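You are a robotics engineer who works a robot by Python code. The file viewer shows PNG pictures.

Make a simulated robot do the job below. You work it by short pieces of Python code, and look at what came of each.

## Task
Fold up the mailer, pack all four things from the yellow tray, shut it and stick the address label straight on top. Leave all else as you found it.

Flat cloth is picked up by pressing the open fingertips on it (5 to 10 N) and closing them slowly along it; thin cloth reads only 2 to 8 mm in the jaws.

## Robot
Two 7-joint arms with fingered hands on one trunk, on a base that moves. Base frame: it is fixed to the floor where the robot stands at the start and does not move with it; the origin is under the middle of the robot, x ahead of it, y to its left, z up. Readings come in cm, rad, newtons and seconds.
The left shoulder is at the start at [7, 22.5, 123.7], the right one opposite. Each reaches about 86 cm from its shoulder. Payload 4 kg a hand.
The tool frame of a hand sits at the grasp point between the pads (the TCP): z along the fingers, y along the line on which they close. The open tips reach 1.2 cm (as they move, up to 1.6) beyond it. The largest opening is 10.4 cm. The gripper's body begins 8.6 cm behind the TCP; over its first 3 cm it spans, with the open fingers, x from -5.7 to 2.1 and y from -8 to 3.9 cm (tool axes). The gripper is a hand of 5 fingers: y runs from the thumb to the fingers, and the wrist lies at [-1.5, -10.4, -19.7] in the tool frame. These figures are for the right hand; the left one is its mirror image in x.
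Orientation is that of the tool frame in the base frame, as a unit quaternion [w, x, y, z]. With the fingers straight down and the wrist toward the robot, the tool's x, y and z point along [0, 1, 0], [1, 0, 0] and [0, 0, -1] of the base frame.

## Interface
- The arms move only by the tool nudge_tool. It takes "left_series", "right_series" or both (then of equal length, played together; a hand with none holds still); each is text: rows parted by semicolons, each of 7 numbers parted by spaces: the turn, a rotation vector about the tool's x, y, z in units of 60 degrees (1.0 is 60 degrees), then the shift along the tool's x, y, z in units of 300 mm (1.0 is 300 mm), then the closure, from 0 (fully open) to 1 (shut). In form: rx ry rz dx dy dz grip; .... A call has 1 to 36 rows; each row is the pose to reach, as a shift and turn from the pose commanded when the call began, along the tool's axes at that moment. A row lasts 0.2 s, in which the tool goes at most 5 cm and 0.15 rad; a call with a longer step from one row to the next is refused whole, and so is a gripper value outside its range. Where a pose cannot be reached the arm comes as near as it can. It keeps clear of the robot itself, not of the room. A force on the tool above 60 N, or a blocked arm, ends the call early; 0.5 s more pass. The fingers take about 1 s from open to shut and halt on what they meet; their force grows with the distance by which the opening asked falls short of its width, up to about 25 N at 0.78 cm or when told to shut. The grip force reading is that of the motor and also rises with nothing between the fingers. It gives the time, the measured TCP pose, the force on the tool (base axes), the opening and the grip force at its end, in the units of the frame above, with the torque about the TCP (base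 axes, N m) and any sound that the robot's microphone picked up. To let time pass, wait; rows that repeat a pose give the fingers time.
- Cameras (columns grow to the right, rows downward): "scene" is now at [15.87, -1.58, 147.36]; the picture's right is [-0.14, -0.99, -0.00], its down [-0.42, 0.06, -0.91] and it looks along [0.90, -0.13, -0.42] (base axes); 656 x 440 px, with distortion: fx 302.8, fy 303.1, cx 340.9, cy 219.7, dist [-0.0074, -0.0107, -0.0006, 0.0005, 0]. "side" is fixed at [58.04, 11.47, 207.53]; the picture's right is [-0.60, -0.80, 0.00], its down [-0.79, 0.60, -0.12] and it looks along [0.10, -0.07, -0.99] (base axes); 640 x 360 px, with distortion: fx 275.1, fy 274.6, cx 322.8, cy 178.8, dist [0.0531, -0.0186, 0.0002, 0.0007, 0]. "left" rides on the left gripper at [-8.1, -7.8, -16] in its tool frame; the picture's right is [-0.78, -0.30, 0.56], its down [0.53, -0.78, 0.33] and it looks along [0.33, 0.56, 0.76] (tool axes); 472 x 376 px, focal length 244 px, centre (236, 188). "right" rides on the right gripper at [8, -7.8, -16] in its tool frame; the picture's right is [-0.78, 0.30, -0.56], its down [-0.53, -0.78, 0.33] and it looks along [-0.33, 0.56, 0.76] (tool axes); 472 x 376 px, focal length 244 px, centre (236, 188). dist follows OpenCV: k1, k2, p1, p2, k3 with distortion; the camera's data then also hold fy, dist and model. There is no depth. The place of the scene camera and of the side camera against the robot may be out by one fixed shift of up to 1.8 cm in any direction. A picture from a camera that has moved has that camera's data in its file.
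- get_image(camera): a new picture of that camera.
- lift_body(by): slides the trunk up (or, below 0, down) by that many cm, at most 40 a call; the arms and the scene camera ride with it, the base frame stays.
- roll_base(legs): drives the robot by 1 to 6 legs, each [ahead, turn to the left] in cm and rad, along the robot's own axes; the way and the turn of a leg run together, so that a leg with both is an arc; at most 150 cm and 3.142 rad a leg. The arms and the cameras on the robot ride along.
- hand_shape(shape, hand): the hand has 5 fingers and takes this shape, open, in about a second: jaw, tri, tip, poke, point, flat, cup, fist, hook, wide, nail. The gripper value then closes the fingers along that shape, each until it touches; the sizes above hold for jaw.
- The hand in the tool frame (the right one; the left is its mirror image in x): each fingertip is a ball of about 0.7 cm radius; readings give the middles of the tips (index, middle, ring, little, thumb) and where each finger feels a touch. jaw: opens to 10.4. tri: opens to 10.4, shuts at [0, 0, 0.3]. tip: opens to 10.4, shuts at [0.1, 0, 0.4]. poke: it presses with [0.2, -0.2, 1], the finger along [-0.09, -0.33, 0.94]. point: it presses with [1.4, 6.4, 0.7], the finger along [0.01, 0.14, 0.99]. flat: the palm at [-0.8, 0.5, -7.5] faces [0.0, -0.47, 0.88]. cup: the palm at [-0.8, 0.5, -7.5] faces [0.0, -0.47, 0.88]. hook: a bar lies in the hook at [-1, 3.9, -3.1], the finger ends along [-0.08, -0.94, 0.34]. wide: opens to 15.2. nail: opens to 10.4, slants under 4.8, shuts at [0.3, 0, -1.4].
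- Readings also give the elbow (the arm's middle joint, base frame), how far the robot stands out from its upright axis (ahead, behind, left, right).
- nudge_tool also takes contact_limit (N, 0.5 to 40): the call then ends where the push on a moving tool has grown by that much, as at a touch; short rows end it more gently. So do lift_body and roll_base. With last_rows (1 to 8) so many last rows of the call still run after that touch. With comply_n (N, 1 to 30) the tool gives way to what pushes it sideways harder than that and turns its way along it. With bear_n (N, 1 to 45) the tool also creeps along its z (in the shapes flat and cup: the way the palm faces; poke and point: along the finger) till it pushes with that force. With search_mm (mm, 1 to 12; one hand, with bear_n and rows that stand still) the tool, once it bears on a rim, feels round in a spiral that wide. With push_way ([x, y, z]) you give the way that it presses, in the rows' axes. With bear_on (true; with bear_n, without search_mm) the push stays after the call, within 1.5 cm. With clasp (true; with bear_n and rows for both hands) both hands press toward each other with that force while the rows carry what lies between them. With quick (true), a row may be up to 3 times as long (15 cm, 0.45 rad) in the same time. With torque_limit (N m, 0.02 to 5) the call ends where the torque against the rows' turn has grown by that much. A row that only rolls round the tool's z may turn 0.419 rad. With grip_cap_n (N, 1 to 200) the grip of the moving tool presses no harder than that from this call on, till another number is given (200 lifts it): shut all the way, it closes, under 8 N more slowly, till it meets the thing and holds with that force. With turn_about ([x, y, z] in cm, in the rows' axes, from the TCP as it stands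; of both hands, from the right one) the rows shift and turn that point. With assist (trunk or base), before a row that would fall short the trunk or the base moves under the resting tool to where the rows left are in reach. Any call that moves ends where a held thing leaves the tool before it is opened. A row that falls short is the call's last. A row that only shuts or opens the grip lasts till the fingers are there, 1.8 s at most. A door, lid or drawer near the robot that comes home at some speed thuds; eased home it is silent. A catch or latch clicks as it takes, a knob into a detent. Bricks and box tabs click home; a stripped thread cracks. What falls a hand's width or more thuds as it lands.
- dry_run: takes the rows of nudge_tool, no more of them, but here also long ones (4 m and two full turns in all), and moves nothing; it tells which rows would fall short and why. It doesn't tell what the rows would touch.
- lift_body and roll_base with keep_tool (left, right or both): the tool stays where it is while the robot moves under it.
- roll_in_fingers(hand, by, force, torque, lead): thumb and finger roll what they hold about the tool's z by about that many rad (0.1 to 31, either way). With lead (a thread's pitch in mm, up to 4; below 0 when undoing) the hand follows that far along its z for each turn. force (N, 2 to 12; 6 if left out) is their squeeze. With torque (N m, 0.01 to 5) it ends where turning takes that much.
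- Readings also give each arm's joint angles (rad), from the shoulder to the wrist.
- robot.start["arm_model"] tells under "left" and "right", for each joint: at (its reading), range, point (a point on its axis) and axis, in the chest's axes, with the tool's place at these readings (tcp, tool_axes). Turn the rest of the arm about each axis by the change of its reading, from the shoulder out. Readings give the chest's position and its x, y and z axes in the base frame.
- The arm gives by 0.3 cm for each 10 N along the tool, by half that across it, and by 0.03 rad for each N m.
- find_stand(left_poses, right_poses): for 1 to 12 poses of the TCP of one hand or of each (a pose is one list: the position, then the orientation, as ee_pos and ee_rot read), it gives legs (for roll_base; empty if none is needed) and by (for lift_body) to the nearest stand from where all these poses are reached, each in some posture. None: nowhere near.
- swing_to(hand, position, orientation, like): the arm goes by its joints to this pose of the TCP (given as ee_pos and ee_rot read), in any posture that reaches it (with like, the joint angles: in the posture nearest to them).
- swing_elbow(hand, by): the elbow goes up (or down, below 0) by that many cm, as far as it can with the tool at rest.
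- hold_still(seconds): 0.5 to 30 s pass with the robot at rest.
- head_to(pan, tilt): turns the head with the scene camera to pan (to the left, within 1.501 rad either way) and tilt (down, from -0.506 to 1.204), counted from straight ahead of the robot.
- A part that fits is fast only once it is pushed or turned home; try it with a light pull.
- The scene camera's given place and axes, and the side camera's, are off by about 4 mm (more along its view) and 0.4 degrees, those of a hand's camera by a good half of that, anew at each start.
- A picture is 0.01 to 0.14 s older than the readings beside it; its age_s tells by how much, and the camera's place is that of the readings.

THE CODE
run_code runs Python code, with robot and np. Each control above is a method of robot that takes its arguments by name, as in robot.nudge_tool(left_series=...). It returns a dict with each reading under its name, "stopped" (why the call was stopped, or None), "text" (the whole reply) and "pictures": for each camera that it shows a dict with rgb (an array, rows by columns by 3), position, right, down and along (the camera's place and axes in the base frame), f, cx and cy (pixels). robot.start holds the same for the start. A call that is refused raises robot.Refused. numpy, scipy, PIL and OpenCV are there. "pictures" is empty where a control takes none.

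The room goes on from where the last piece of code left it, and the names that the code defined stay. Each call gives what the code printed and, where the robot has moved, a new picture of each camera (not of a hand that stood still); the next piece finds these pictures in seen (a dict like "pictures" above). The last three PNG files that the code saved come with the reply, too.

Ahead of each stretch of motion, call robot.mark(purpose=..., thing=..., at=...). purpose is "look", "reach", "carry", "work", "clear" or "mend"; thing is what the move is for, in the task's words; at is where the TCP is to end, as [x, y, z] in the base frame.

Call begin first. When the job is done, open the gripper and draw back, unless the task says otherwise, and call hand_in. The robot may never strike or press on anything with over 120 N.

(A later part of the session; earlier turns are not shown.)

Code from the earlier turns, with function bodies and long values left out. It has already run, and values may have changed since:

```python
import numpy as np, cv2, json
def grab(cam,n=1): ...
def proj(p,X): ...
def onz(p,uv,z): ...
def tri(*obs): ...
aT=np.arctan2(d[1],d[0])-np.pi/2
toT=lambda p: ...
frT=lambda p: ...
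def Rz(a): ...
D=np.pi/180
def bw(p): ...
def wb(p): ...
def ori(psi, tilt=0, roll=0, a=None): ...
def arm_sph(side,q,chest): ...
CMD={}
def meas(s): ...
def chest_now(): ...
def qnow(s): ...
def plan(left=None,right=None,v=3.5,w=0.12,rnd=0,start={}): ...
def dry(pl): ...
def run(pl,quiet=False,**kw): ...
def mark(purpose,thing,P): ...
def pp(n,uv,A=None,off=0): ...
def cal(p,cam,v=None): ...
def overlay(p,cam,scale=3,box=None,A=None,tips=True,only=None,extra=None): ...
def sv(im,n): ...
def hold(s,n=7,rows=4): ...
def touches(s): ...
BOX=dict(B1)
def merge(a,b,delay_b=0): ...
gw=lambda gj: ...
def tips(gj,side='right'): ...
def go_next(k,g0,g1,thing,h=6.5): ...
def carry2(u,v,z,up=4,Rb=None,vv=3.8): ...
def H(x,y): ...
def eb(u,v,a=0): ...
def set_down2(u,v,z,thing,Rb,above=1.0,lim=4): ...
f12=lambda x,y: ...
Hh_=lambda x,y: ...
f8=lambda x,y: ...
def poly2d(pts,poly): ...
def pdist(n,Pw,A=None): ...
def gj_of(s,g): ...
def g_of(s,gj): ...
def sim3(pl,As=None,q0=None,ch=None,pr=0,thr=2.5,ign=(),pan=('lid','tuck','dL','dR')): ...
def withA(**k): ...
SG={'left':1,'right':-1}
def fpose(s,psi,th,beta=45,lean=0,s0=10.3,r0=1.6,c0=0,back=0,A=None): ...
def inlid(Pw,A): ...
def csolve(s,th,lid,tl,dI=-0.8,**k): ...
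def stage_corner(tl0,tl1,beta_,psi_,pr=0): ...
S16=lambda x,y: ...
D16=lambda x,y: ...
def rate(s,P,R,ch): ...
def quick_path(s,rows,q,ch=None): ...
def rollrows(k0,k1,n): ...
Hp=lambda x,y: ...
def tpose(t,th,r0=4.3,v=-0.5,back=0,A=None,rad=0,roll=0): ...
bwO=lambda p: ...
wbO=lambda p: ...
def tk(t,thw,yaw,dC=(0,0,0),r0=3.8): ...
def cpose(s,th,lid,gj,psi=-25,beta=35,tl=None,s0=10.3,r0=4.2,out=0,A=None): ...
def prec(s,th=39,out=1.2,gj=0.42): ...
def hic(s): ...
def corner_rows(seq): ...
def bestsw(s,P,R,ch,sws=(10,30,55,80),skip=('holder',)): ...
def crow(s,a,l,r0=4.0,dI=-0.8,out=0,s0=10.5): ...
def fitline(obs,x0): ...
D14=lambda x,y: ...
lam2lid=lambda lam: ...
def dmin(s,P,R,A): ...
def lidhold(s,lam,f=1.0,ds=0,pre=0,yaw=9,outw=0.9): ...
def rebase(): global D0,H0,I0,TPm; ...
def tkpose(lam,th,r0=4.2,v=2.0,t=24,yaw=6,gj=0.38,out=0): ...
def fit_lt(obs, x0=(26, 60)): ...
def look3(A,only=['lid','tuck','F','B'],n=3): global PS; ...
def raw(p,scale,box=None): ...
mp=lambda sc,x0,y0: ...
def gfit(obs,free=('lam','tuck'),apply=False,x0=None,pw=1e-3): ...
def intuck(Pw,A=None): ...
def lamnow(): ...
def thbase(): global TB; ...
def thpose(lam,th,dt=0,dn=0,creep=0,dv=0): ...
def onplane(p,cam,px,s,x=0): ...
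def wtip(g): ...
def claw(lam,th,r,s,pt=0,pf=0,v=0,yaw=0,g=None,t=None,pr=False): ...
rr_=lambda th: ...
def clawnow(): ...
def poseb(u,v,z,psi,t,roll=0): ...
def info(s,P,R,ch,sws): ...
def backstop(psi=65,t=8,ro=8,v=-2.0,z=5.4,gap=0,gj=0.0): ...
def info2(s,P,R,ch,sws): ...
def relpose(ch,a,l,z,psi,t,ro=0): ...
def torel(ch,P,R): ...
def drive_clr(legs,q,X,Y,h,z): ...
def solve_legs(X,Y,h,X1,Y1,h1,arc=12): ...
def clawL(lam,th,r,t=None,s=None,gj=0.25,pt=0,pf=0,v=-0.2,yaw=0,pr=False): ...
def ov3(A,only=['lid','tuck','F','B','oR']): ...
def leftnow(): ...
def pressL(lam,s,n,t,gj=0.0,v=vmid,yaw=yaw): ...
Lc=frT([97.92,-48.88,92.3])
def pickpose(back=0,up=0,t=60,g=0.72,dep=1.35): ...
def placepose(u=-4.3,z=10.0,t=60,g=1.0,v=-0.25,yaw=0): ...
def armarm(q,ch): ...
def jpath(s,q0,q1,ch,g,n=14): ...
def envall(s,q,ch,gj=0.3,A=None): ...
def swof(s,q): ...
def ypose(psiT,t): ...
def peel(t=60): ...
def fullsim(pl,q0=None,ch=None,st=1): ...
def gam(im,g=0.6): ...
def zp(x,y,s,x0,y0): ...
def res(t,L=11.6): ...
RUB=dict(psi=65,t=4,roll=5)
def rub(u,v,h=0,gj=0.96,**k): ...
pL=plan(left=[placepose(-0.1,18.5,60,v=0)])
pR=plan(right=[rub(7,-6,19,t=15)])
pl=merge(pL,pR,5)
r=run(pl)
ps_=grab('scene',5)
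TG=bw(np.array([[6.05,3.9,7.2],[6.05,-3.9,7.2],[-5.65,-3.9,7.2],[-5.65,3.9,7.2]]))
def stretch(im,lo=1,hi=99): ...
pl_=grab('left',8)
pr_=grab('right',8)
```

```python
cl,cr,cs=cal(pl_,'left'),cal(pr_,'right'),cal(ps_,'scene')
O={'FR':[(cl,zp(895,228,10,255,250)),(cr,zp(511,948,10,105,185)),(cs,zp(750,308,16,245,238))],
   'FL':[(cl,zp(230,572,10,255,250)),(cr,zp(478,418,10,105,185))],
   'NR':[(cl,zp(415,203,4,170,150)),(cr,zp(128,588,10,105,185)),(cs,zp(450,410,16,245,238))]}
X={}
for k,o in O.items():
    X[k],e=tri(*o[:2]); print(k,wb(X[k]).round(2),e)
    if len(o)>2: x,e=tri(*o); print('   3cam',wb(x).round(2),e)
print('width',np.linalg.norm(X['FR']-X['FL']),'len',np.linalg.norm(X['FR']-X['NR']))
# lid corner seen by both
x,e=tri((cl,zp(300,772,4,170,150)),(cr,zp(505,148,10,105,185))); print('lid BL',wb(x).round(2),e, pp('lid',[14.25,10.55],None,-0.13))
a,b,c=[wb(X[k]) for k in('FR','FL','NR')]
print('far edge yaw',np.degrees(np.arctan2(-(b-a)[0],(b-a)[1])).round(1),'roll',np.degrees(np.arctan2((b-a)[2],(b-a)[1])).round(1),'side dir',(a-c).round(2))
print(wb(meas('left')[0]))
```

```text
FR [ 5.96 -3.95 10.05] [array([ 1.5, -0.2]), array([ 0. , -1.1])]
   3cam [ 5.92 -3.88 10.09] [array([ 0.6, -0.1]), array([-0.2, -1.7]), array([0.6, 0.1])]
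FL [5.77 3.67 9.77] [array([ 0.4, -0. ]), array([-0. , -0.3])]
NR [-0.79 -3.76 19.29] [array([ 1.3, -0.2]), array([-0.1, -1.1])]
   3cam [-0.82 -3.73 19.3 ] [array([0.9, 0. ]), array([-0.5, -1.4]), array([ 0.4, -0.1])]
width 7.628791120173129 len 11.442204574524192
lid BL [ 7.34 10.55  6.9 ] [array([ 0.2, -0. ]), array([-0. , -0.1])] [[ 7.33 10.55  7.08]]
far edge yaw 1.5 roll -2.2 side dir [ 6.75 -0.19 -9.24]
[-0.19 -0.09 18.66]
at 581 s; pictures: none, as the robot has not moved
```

```python
def elast(h,L=10.8,th0=55*D):
    x=np.linspace(0,1,200)
    def hx(d,l): th=th0-d*(2*x-x*x); return l*np.sin(th).mean(), l*np.cos(th).mean()+L-l
    from scipy.optimize import brentq
    if h>=hx(0,L)[0]: return hx(0,L)[1]
    if h>=hx(th0,L)[0]: return hx(brentq(lambda d:hx(d,L)[0]-h,0,th0),L)[1]
    return hx(th0,brentq(lambda l:hx(th0,l)[0]-h,0.01,L))[1]
hs=[8.75,7.5,6,4.5,3.3,2.5]; x0=elast(8.75)
WPL=[placepose(0.0-(elast(h)-x0)-0.1*(8.75-h)/6,7.0+h-0.16+(0.1 if h<4 else 0),60,v=0.12) for h in hs]
print([wb(p[0]).round(2) for p in WPL])
pL=plan(left=WPL,v=1.1)
pR=plan(right=[rub(6.3,-2,8,t=8),rub(4.5,0,1.6)],v=2.5,rnd=2)
print(len(pL['left']),len(pR['right']))
pl=merge(pL,pR,len(pL['left'])-len(pR['right'])+2); sim3(pl,pan=('lid',),pr=2); fullsim(pl); print(dry(pl)[:40])
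```

```text
[array([-0.  ,  0.12, 15.59]), array([-1.41,  0.12, 14.34]), array([-2.52,  0.12, 12.84]), array([-3.24,  0.12, 11.34]), array([-3.59,  0.12, 10.24]), array([-3.83,  0.12,  9.44])]
11 9
   l 0 [-0.1  0.  18. ] [ 0.49  1.02 -1.79  1.81 -1.5  -1.39  2.41] sw 122 {}
   r 0 [ 5.6 -6.5 27.5] [ 0.75  0.17 -1.14  1.76  0.55 -1.    0.39] sw 46 {'wall': (2.1, 'ua5')}
   l 2 [-0.   0.1 16. ] [ 0.48  0.97 -1.8   1.73 -1.51 -1.41  2.44] sw 123 {}
   r 2 [ 5.6 -6.5 27.5] [ 0.75  0.17 -1.14  1.76  0.55 -1.    0.39] sw 46 {'wall': (2.1, 'ua5')}
   l 4 [-1.3  0.1 14.5] [ 0.45  0.95 -1.81  1.68 -1.53 -1.44  2.47] sw 127 {}
   r 4 [ 5.5 -6.1 26.5] [ 0.74  0.16 -1.15  1.73  0.54 -0.99  0.38] sw 45 {}
   l 6 [-2.6  0.1 12.7] [ 0.41  0.92 -1.82  1.61 -1.55 -1.48  2.5 ] sw 132 {}
   r 6 [ 5.3 -4.5 22.2] [ 0.72  0.1  -1.19  1.6   0.52 -0.94  0.36] sw 45 {}
   l 8 [-3.4  0.1 10.8] [ 0.38  0.88 -1.83  1.53 -1.56 -1.51  2.54] sw 135 {'walls': (2.1, 'Tip'), 'lid': (1.5, 'Tip')}
   r 8 [ 5.  -2.8 17.5] [ 0.7   0.02 -1.23  1.43  0.51 -0.87  0.33] sw 44 {}
   l 10 [-3.8  0.1  9.4] [ 0.37  0.85 -1.83  1.47 -1.56 -1.52  2.56] sw 137 {'walls': (0.7, 'Tip'), 'lid': (0.2, 'Tip')}
   r 10 [ 4.  -1.3 12.9] [ 0.68 -0.06 -1.27  1.25  0.5  -0.8   0.31] sw 43 {}
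   l 12 [-3.8  0.1  9.4] [ 0.37  0.85 -1.83  1.47 -1.56 -1.52  2.56] sw 137 {'walls': (0.7, 'Tip'), 'lid': (0.2, 'Tip')}
   r 12 [ 3.1 -0.4 10. ] [ 0.66 -0.12 -1.29  1.12  0.49 -0.75  0.29] sw 42 {'walls': (2.4, 'R'), 'lid': (1.7, 'M')}
left 13 rows {'board': (4.1, 12, 'fa1'), 'walls': (0.7, 12, 'Tip'), 'table': (5.3, 12, 'fa6'), 'lid': (0.2, 12, 'Tip')} jm (0.44, 7, 12) e 0.001 dq 0.04 sw 137 [ 0.37  0.85 -1.83  1.47 -1.56 -1.52  2.56]
right 13 rows {'wall': (2.1, 3, 'ua5'), 'walls': (2.4, 12, 'R'), 'lid': (1.7, 12, 'M')} jm (0.28, 2, 12) e 0.000 dq 0.09 sw 42 [ 0.66 -0.12 -1.29  1.12  0.49 -0.75  0.29]
 hand-hand (4.5, 12, 'I', 'T')
 arm-arm (np.float64(2.7), 'I', 'tcp', 11)
 dry: every row is in reach
every row is in reach
left fingertips at
at 581 s; pictures: scene, side
```

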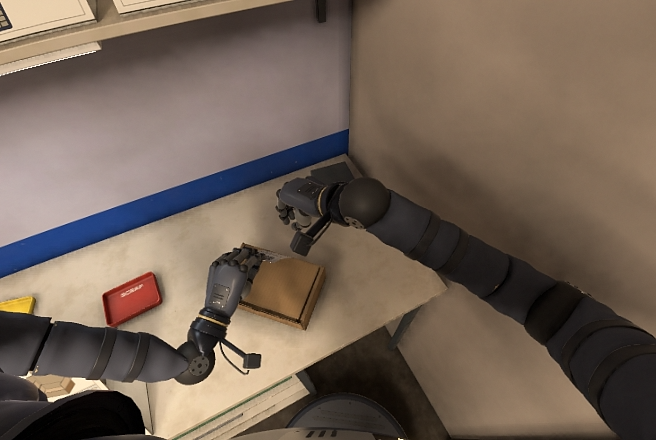

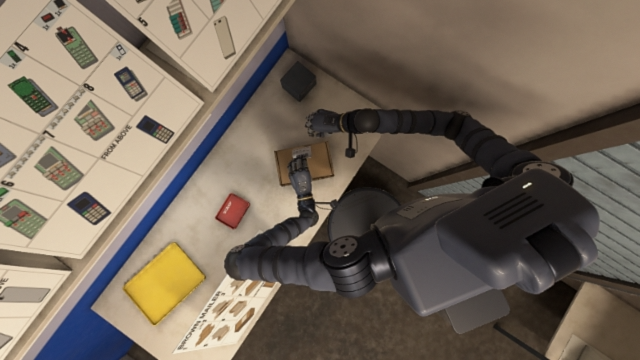

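```python
pL=plan(left=WPL[:3],v=1.1)
mark('carry','address label',WPL[4][0])
r=run(pL)
print(r['left_fingertips'],touches('left'))
pl_=grab('left',5); pr_=grab('right',5); ps_=grab('scene',5)
sv(gam(overlay(pl_,'left',4,box=(170,150,430,376),only=['lid'],extra=[TG],tips=False),0.8),'a.png')
sv(overlay(ps_,'scene',8,box=(205,220,335,340),only=['lid'],extra=[TG],tips=False),'b.png')
sv(overlay(pr_,'right',6,box=(30,180,180,330),only=['lid'],extra=[TG],tips=False),'c.png')
```

```text
t 583.0 stopped: None chest z 144.14
   left_touch : [[-0.68, 0.18, 0.16], [1.09, 0.14, 0.28], None, None, [-0.13, 0.12, 0.29]]
   left joints allow a turn about the tool's z of : [1.92, -3.84]
  left box [-2.73  0.08 12.91] err [-0.2  -0.04  0.07] rot 0.003 F [-0.54 -0.27 -0.1 ] w 0.0 gf 25.0 sw 132 clr 4.3 board q [ 0.42  0.92 -1.83  1.62 -1.54 -1.48  2.5 ]
  right box [ 5.72 -6.58 27.42] err [ 0.1  -0.12 -0.08] rot 0.008 F [-0.49  0.31  0.2 ] w 0.48 gf 0.1 sw 45 clr 2.1 wall q [ 0.74  0.17 -1.14  1.76  0.54 -0.99  0.39]
[[-0.66, 0.51, 0.35], [1.14, 0.34, 0.38], [2.62, -0.02, -0.24], [4.25, 0.36, -1.21], [-0.1, -0.3, 0.03]] [([-0.68, 0.18, 0.16], [-2.5, -0.6, 12.99]), ([1.09, 0.14, 0.28], [-2.42, 1.17, 12.89]), None, None, ([-0.13, 0.12, 0.29], [-2.42, -0.05, 12.87])]
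at 583 s; pictures: scene, left, side, a.png, b.png, c.png
```

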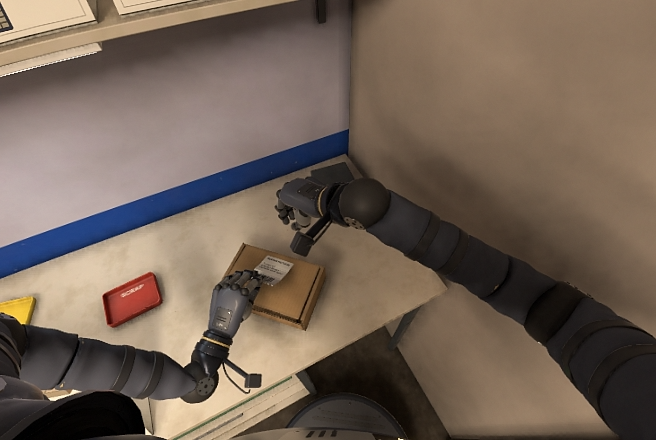

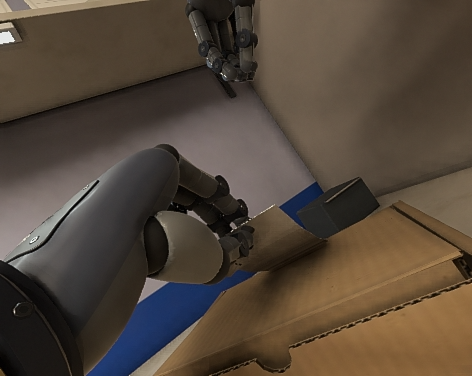

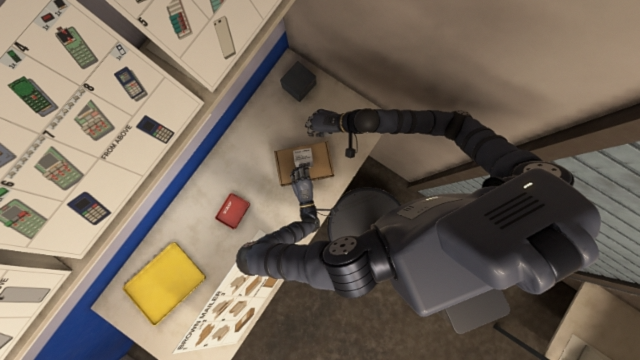

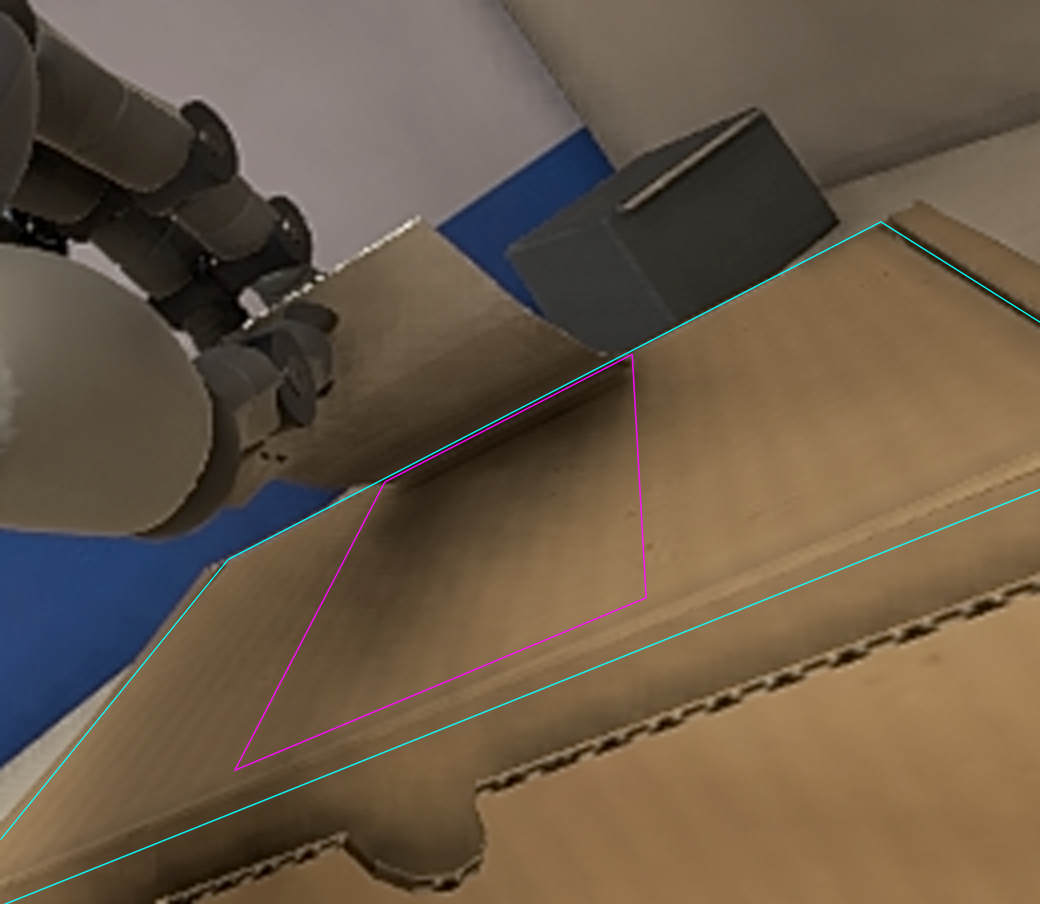

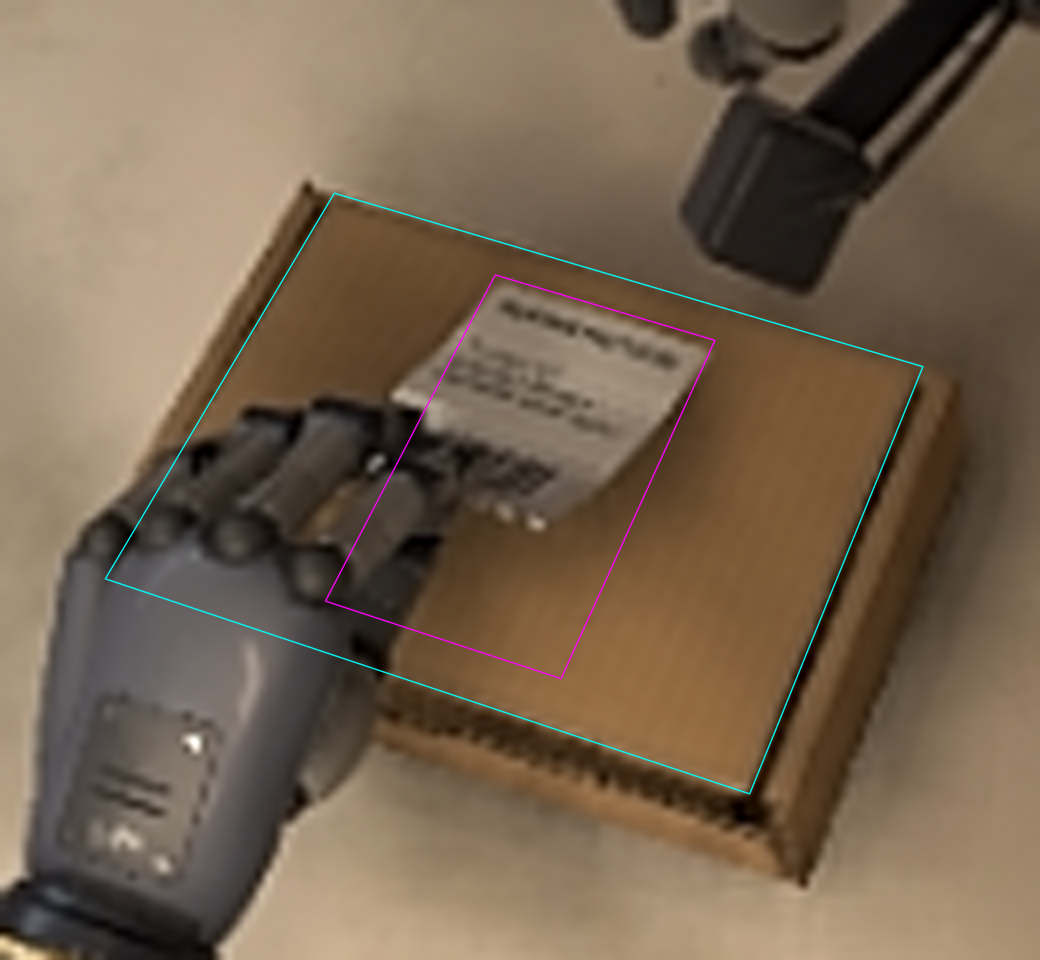

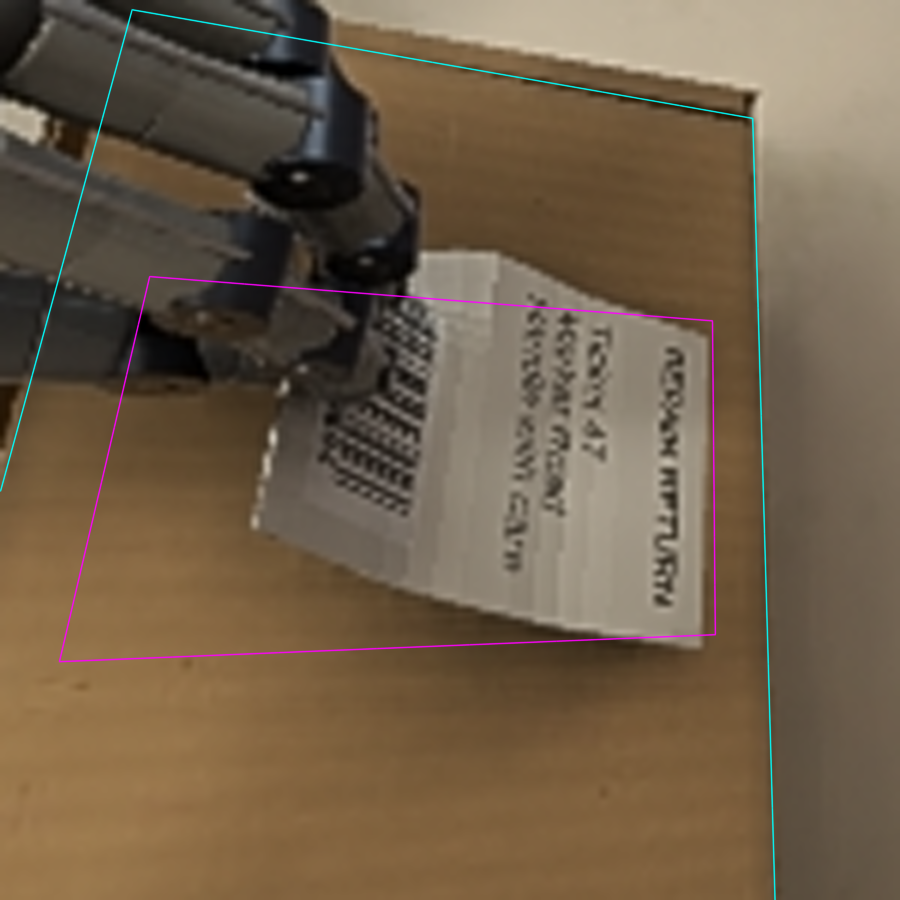

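```python
def edgefit(p,cam,A,B,z=7.15,n=25,w=0.5,sign=0):
    # refine a straight edge near box points A-B on plane z ; returns box points on the edge
    q=cal(p,cam); g=cv2.cvtColor(p['rgb'],cv2.COLOR_RGB2LAB).astype(float); g=g[...,0]*0.5-g[...,2]*2.0
    from scipy.ndimage import map_coordinates,gaussian_filter1d
    A=np.array(A,float);B=np.array(B,float); t=(B-A)/np.linalg.norm(B-A); nn=np.array([-t[1],t[0]]); s=np.linspace(-w,w,81); out=[]
    for k in np.linspace(0,1,n):
        P=A+(B-A)*k+s[:,None]*nn; uv=proj(q,bw(np.c_[P,np.full(len(s),z)]))
        v=map_coordinates(g,[uv[:,1],uv[:,0]],order=3); d=gaussian_filter1d(v,3,order=1)
        d=np.abs(d) if sign==0 else d*sign; out.append(P[d.argmax()])
    out=np.array(out); x=(out-A)@t; y=(out-A)@nn; c=np.polyfit(x,y,1); ok=np.abs(y-np.polyval(c,x))<max(0.08,2*np.std(y-np.polyval(c,x))); c=np.polyfit(x[ok],y[ok],1)
    return (A+t*x.mean()+nn*np.polyval(c,x.mean())).round(2),round(np.degrees(np.arctan(c[0])),1),round(float(np.std(y[ok]-np.polyval(c,x[ok]))),3)
for p,cam in((pr_,'right'),(ps_,'scene')):
    print(cam,'label far',edgefit(p,cam,[5.9,-3.4],[5.9,3.2],w=0.55),'lid back',edgefit(p,cam,[7.35,-8],[7.35,8],w=0.6))
cr=cal(pr_,'right')
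print(wb(onz(cr,[zp(712,337,6,30,180),zp(700,648,6,30,180)],92.15)).round(2))
```

```text
right label far (array([ 5.87, -0.1 ]), np.float64(-1.9), 0.021) lid back (array([7.31, 0.  ]), np.float64(0.3), 0.028)
scene label far (array([ 5.8, -0.1]), np.float64(-1.1), 0.034) lid back (array([7.28, 0.  ]), np.float64(0.8), 0.064)
[[ 6.06  3.46  7.15]
 [ 5.74 -4.17  7.15]]
at 583 s; pictures: none, as the robot has not moved
```

```python
W2=[placepose(-3.15,11.34,60,v=0.08,yaw=1.3),placepose(-3.5,10.2,60,v=0.05,yaw=2.0)]
pL=plan(left=W2,v=0.9)
pR=plan(right=[rub(6.3,-3.5,7.5,t=10)],v=2.8)
pl=merge(pL,pR,0); sim3(pl,pan=('lid',)); fullsim(pl)
r=run(pl)
print(r['left_fingertips'],touches('left'))
pl_=grab('left',5); pr_=grab('right',5); ps_=grab('scene',5)
sv(gam(overlay(pl_,'left',4,box=(170,150,430,376),only=['lid'],extra=[TG],tips=False),0.8),'a.png')
sv(overlay(ps_,'scene',8,box=(205,220,335,340),only=['lid'],extra=[TG],tips=False),'b.png')
sv(overlay(pr_,'right',3,box=(0,110,300,376),only=['lid'],extra=[TG],tips=False),'c.png')
for p,cam in((pr_,'right'),(ps_,'scene')):
    print(cam,'label far',edgefit(p,cam,[5.9,-3.4],[5.9,3.2],w=0.55),'lid back',edgefit(p,cam,[7.35,-8],[7.35,8],w=0.6))
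```

```text
left 6 rows {'board': (4.3, 0, 'fa1'), 'walls': (1.5, 3, 'Tip'), 'lid': (0.9, 3, 'Tip')} jm (0.47, 7, 3) e 0.000 dq 0.04 sw 133 [ 0.37  0.85 -1.82  1.5  -1.53 -1.53  2.53]
right 6 rows {'wall': (2.5, 0, 'ua5')} jm (0.46, 2, 5) e 0.000 dq 0.07 sw 44 [ 0.66  0.06 -1.23  1.43  0.49 -0.8   0.32]
 hand-hand (7.9, 5, 'I', 'I')
 arm-arm (np.float64(5.4), 'I', 'tcp', 5)
t 584.7 stopped: None chest z 144.14
   left_touch : [[-0.7, 0.23, 0.16], [0.99, 0.17, 0.34], [2.43, -0.3, -0.22], None, [-0.2, 0.05, 0.24]]
   left joints allow a turn about the tool's z of : [1.92, -3.84]
   right joints allow a turn about the tool's z of : [0.524, -1.571]
  left box [-3.69  0.1  10.36] err [-0.19  0.05  0.16] rot 0.003 F [-1.48  0.05  2.6 ] w 0.0 gf 24.0 sw 134 clr 4.6 board q [ 0.36  0.85 -1.82  1.51 -1.53 -1.53  2.52]
  right box [ 5.08 -3.87 15.8 ] err [ 0.16  0.07 -0.12] rot 0.009 F [0.4  0.31 0.3 ] w 0.49 gf 0.1 sw 43 clr 6.6 wall q [ 0.65  0.05 -1.22  1.42  0.48 -0.8   0.31]
[[-0.66, 0.51, 0.35], [0.96, 0.34, 0.4], [2.76, 0.2, -0.1], [4.25, 0.36, -1.21], [-0.24, -0.34, 0.24]] [([-0.7, 0.23, 0.16], [-3.41, -0.59, 10.48]), ([0.99, 0.17, 0.34], [-3.35, 1.1, 10.33]), ([2.43, -0.3, -0.22], [-4.12, 2.51, 10.2]), None, ([-0.2, 0.05, 0.24], [-3.45, -0.1, 10.28])]
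right label far (array([ 5.79, -0.1 ]), np.float64(0.1), 0.019) lid back (array([7.22, 0.  ]), np.float64(0.3), 0.029)
scene label far (array([ 5.76, -0.1 ]), np.float64(-1.7), 0.09) lid back (array([7.4, 0. ]), np.float64(1.3), 0.148)
at 585 s; pictures: scene, right, left, side, a.png, b.png, c.png
```

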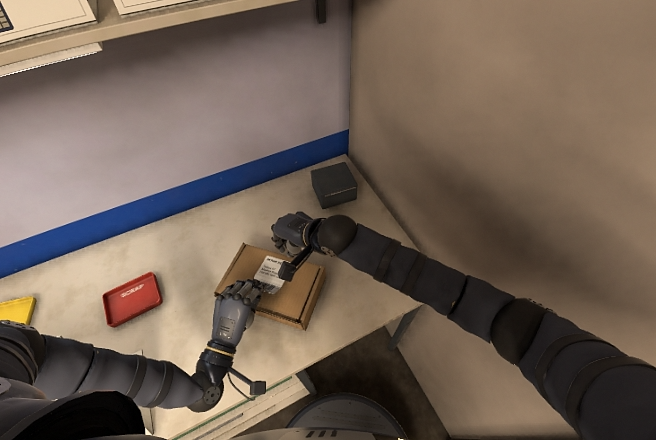

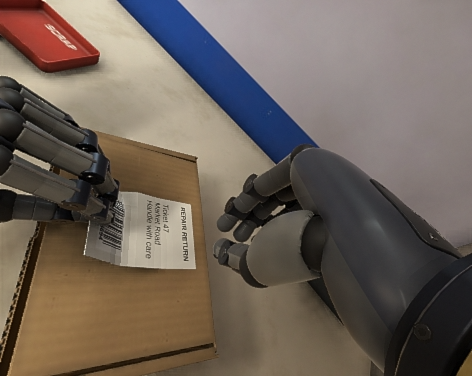

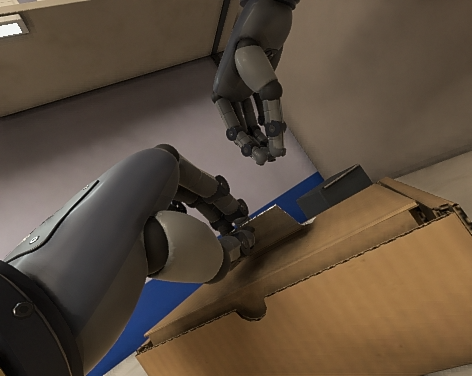

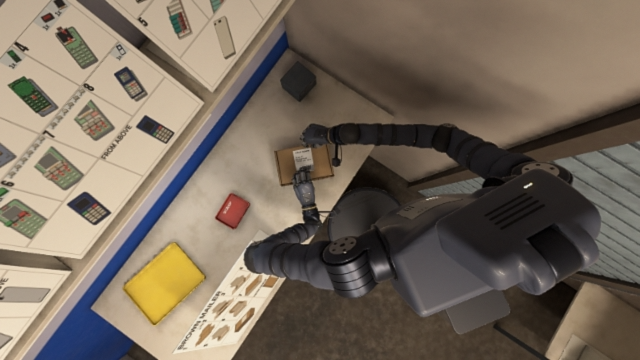

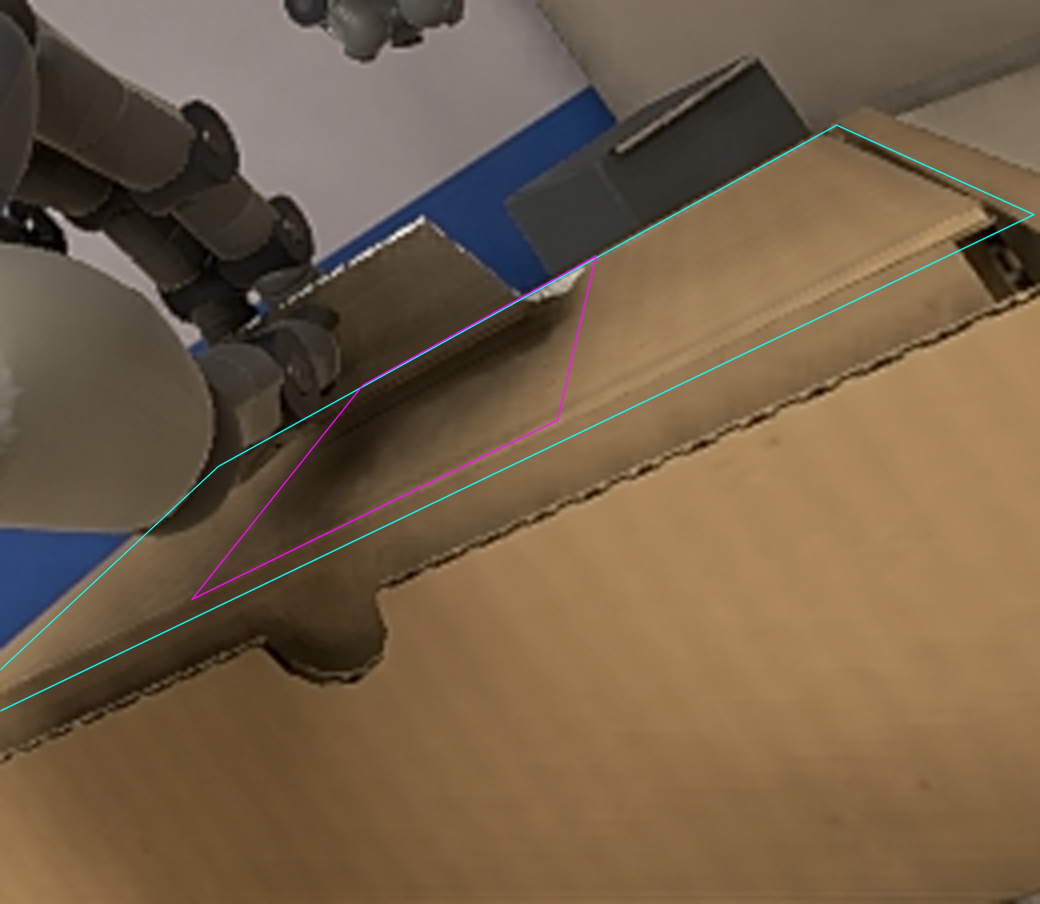

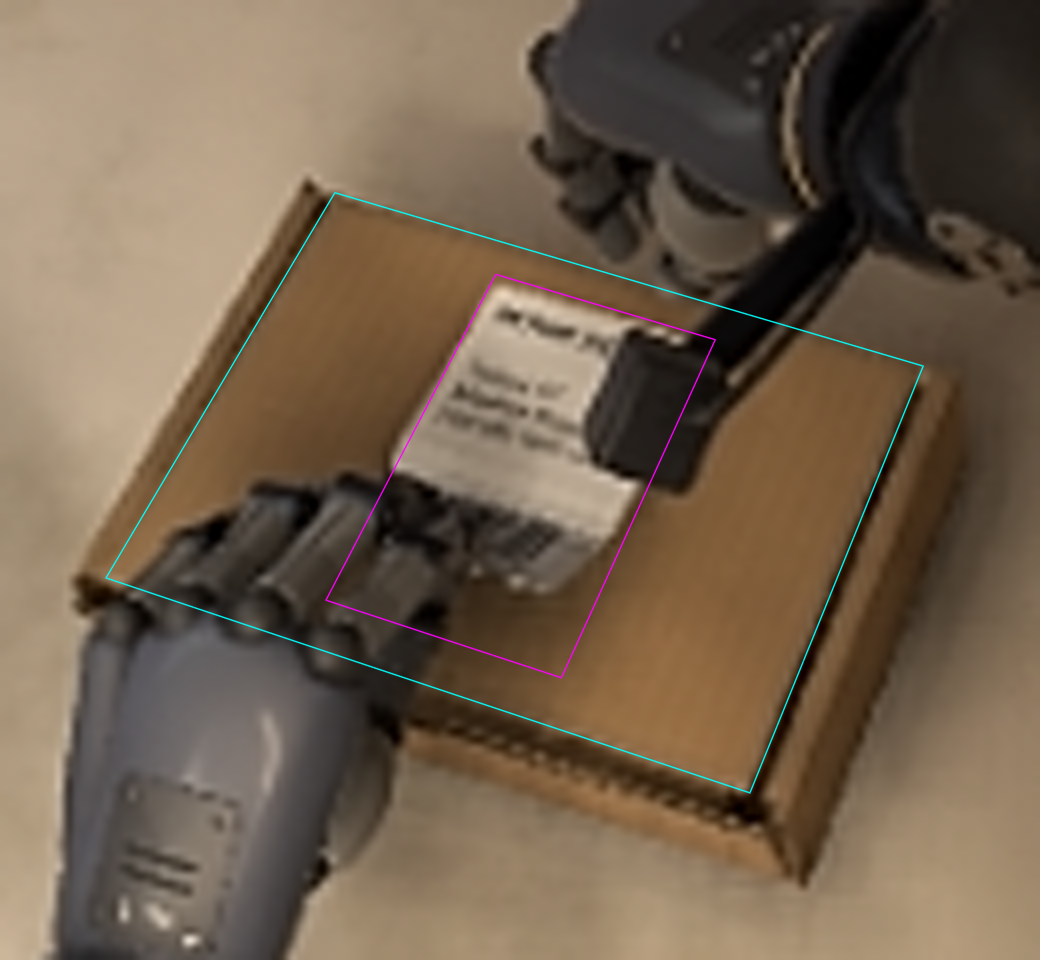

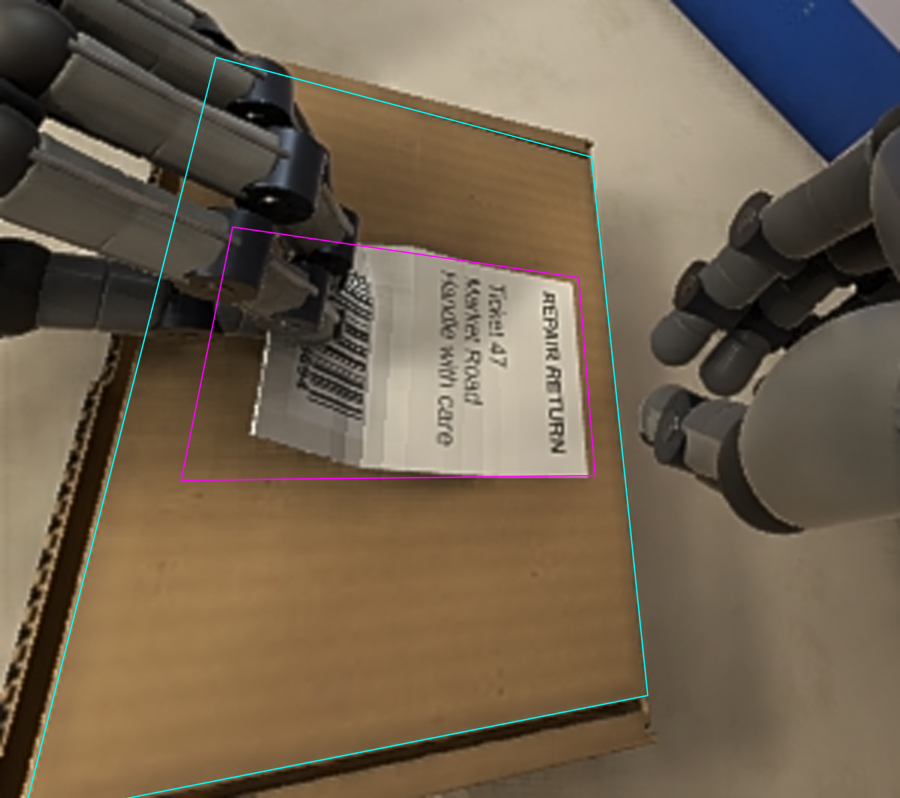

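```python
pR=plan(right=[rub(4.5,-0.3,2.5),rub(4.2,0.1,0.35)],v=2.2,rnd=1)
sim3(pR,pan=('lid',)); fullsim(pR)
mark('work','address label',rub(4.2,0.1,0)[0])
r=run(pR,quiet=True); print(r['stopped'],r['right_contact_force'])
if not r['stopped']:
    r=hold('right',7,4)
print(touches('right'),touches('left'))
pl_=grab('left',5); pr_=grab('right',5)
sv(gam(overlay(pl_,'left',4,box=(170,150,430,376),only=['lid'],extra=[TG],tips=False),0.8),'a.png')
sv(overlay(pr_,'right',3,box=(0,110,300,376),only=['lid'],extra=[TG],tips=False),'c.png')
```

```text
right 6 rows {'walls': (1.5, 5, 'R'), 'lid': (0.4, 5, 'M')} jm (0.26, 2, 5) e 0.001 dq 0.09 sw 40 [ 0.64 -0.14 -1.28  1.06  0.48 -0.71  0.27]
 hand-hand (3.7, 5, 'I', 'Tip')
 arm-arm (np.float64(2.7), 'I', 'tcp', 3)
None [0.4, -1.1, 3.3]
t 587.1 stopped: None chest z 144.06
   left_mean force : [-0.36, 1.17, 2.44]
   left_touch : [[-0.6, 0.09, 0.14], [0.91, 0.05, 0.34], [2.38, -0.43, -0.11], None, [-0.19, 0.02, 0.18]]
   right_mean force : [-0.5, -1.52, 5.74]
   right_still pressing with : 7
   right_touch : [None, None, None, None, [0.28, -1.4, 1.2]]
   right joints allow a turn about the tool's z of : [0.349, -0.349]
  left box [-3.71  0.06 10.34] err [-0.21  0.01  0.14] rot 0.003 F [-1.29  1.03  2.4 ] w 0.0 gf 24.9 sw 133 clr 4.6 board q [ 0.36  0.85 -1.82  1.51 -1.53 -1.53  2.52]
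  right box [ 2.98 -0.26  8.85] err [0.02 0.03 0.36] rot 0.000 F [ 0.17 -1.48  6.  ] w 0.57 gf 0.1 sw 53 clr 10.7 wall q [ 0.75 -0.13 -1.46  1.06  0.54 -0.66  0.45]
[None, None, None, None, ([0.28, -1.4, 1.2], [2.08, -1.29, 7.58])] [([-0.6, 0.09, 0.14], [-3.52, -0.54, 10.35]), ([0.91, 0.05, 0.34], [-3.42, 0.98, 10.21]), ([2.38, -0.43, -0.11], [-4.1, 2.42, 10.03]), None, ([-0.19, 0.02, 0.18], [-3.53, -0.13, 10.27])]
at 587 s; pictures: scene, right, side, a.png, c.png
```

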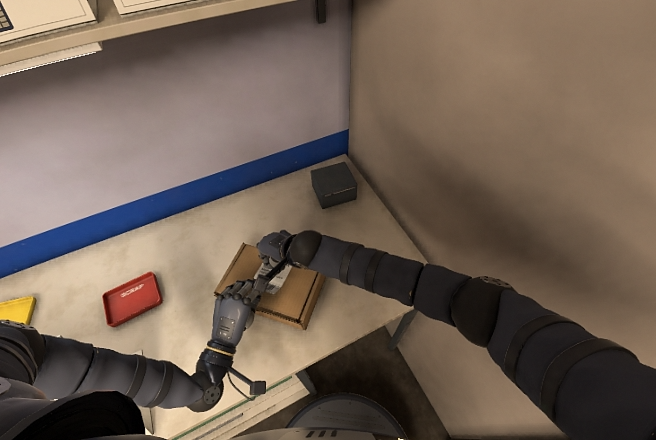

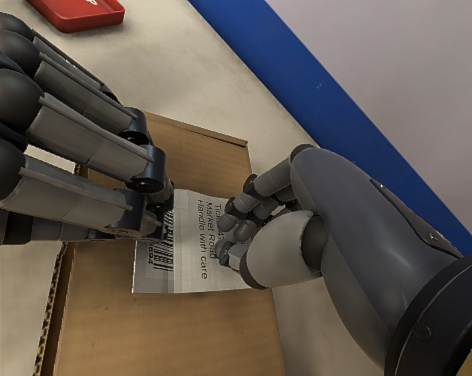

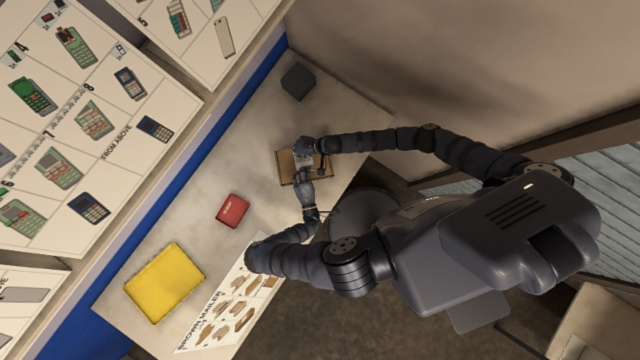

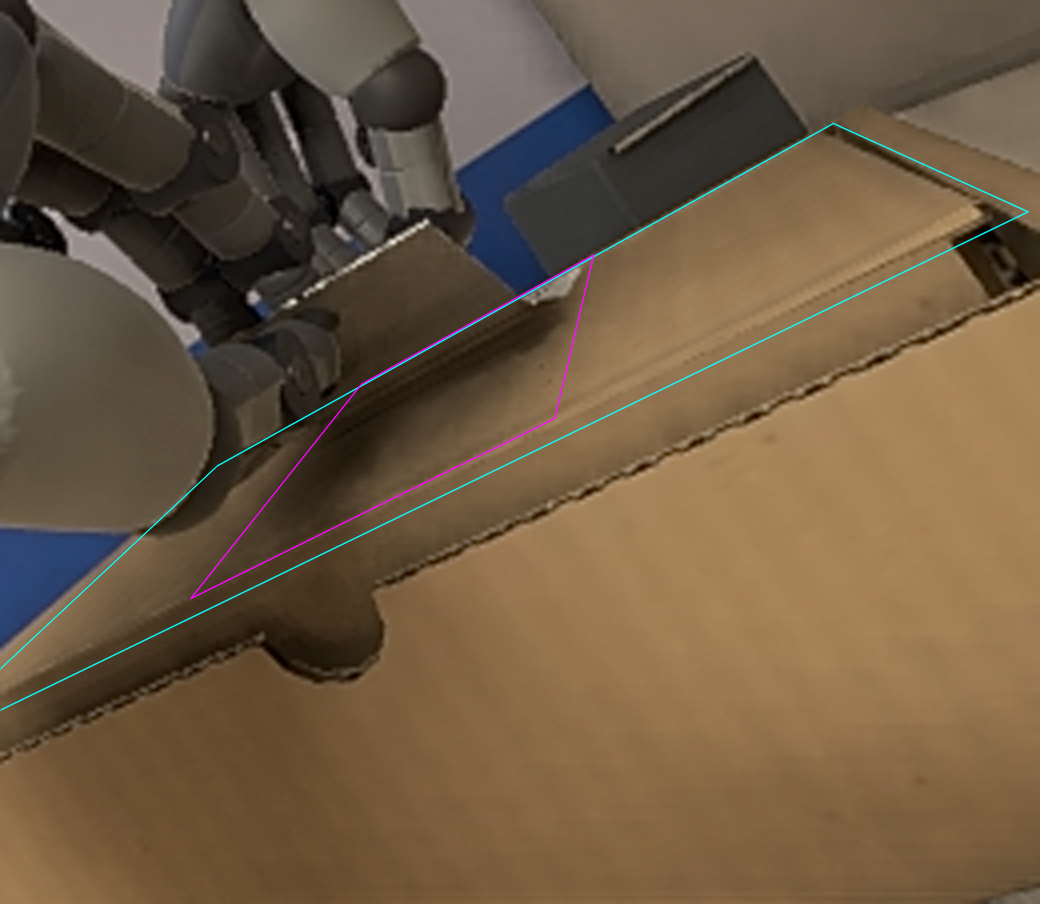

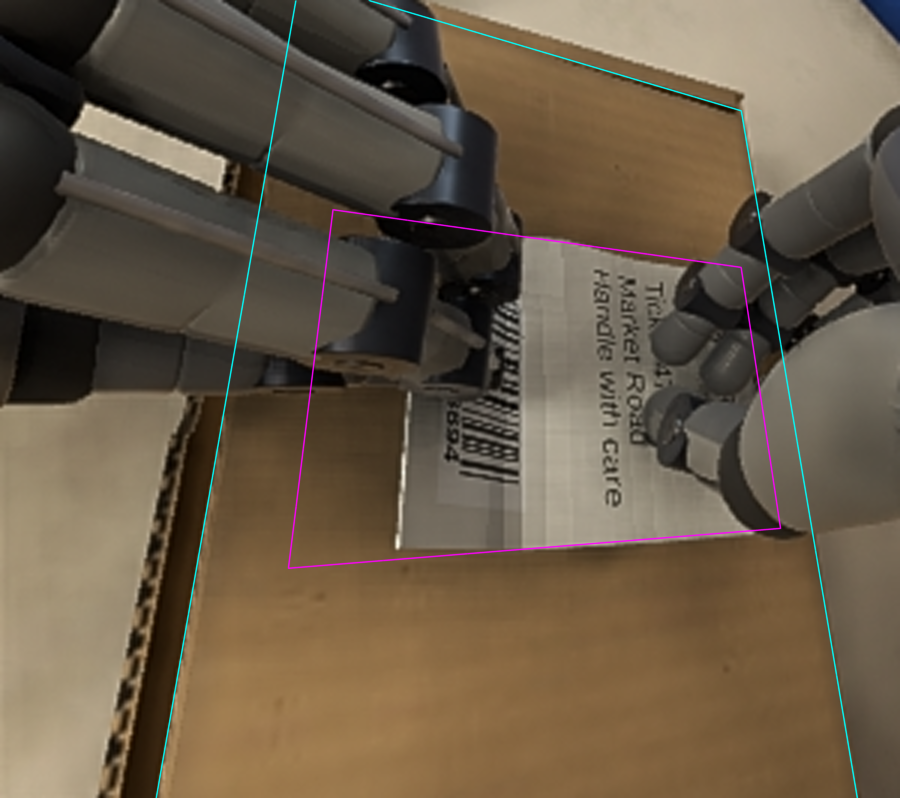

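```python
P,R=CMD['left']
for end in [(-17,5,19,45),(-16,9,20,45),(-19,3,20,45),(-14,12,22,40)]:
    pL=plan(left=[placepose(-4.3,10.3,60,0.86,0.05,2),placepose(-9.5,10.8,60,0.82,0.05,2),placepose(end[0],end[2],end[3],0.3,end[1],8)],v=2.5,rnd=1.5,start={'left':(P,R,0.86)})
    print(end); q=sim3(pL,pan=('lid',)); fullsim(pL)
    qr,_=quick_path('right',plan(right=[rub(-4,2.5,0.3)])['right'],qnow('right')); print('   vs right at near end',armarm({'left':q['left'],'right':qr},chest_now()), 'wrist T',toT(arm_sph('left',q['left'],chest_now())[0][12]).round(1))
```

```text
(-17, 5, 19, 45)
left 9 rows {'board': (4.7, 0, 'fa1'), 'walls': (1.1, 0, 'Tip'), 'lid': (0.7, 0, 'T')} jm (0.38, 6, 2) e 0.001 dq 0.11 sw -166 [ 0.26  1.32 -1.92  2.09 -1.51 -1.55  2.39]
 hand-hand (4.2, 0, 'I', 'Tip')
 arm-arm (np.float64(3.1), 'I', 'thenar', 0)
   vs right at near end (np.float64(3.9), 'Ip', 'cam') wrist T [ 52.9   9.9 110.6]
(-16, 9, 20, 45)
left 10 rows {'board': (4.7, 0, 'fa1'), 'walls': (1.1, 0, 'Tip'), 'lid': (0.7, 0, 'T')} jm (0.39, 6, 2) e 0.001 dq 0.10 sw -177 [ 0.32  1.43 -1.91  2.07 -1.5  -1.47  2.5 ]
 hand-hand (4.2, 0, 'I', 'Tip')
 arm-arm (np.float64(3.1), 'I', 'thenar', 0)
   vs right at near end (np.float64(7.9), 'Ik', 'cam') wrist T [ 56.4  12.  111.6]
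(-19, 3, 20, 45)
left 10 rows {'board': (4.7, 0, 'fa1'), 'walls': (1.1, 0, 'Tip'), 'lid': (0.7, 0, 'T')} jm (0.38, 4, 9) e 0.000 dq 0.11 sw -152 [ 0.21  1.31 -1.95  2.14 -1.55 -1.61  2.32]
 hand-hand (4.2, 0, 'I', 'Tip')
 arm-arm (np.float64(3.1), 'I', 'thenar', 0)
   vs right at near end (np.float64(2.5), 'Ip', 'cam') wrist T [ 50.1   9.9 111.6]
(-14, 12, 22, 40)
left 11 rows {'board': (4.7, 0, 'fa1'), 'walls': (1.1, 0, 'Tip'), 'lid': (0.7, 0, 'T')} jm (0.37, 4, 10) e 0.001 dq 0.10 sw 168 [ 0.41  1.58 -1.87  2.15 -1.43 -1.25  2.55]
 hand-hand (4.2, 0, 'I', 'Tip')
 arm-arm (np.float64(3.1), 'I', 'thenar', 0)
   vs right at near end (np.float64(10.3), 'cam', 'cam') wrist T [ 60.5  12.3 115.4]
at 587 s; pictures: none, as the robot has not moved
```

```python
P,R=CMD['left']
rows=[(P,R,0.86),(P,R,0.86)]+plan(left=[placepose(-4.3,10.3,60,0.86,0.05,2),placepose(-9.5,10.8,60,0.82,0.05,2)],v=1.5,start={'left':(P,R,0.86)})['left']
mark('clear','address label',rows[-1][0])
r=run({'left':rows})
print(r['left_fingertips'],touches('right'),touches('left') if r.get('left_touch') else None)
pl_=grab('left',5); pr_=grab('right',5)
sv(gam(overlay(pl_,'left',4,box=(170,150,430,376),only=['lid'],extra=[TG],tips=False),0.8),'a.png')
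sv(overlay(pr_,'right',3,box=(0,110,300,376),only=['lid'],extra=[TG],tips=False),'c.png')
```

```text
t 589.7 stopped: None chest z 144.04
   left_touch : [None, None, None, None, [0.03, -1.04, 0.2]]
   right_still pressing with : 7
   right_touch : [None, None, None, None, [0.23, -1.39, 1.22]]
   left joints allow a turn about the tool's z of : [1.92, -0.873]
  left box [-9.48 -0.09 10.88] err [ 0.02 -0.14  0.08] rot 0.004 F [ 3.18  1.02 -1.8 ] w 1.78 gf 0.1 sw 164 clr 5.7 board q [ 0.29  0.9  -1.87  1.57 -1.59 -1.64  2.5 ]
  right box [ 2.95 -0.27  8.28] err [-0.01  0.03 -0.21] rot 0.003 F [-1.12  0.23  5.3 ] w 0.58 gf 0.0 sw 53 clr 10.7 wall q [ 0.74 -0.13 -1.46  1.05  0.53 -0.65  0.44]
[[-0.55, 1.51, 0.35], [1.16, 1.6, 0.43], [2.79, 1.77, 0.01], [4.22, 1.96, -1.19], [-0.06, -1.71, 0.29]] [None, None, None, None, ([0.23, -1.39, 1.22], [2.09, -1.3, 6.99])] [None, None, None, None, ([0.03, -1.04, 0.2], [-9.83, -0.07, 9.88])]
at 590 s; pictures: scene, right, left, side, a.png, c.png
```

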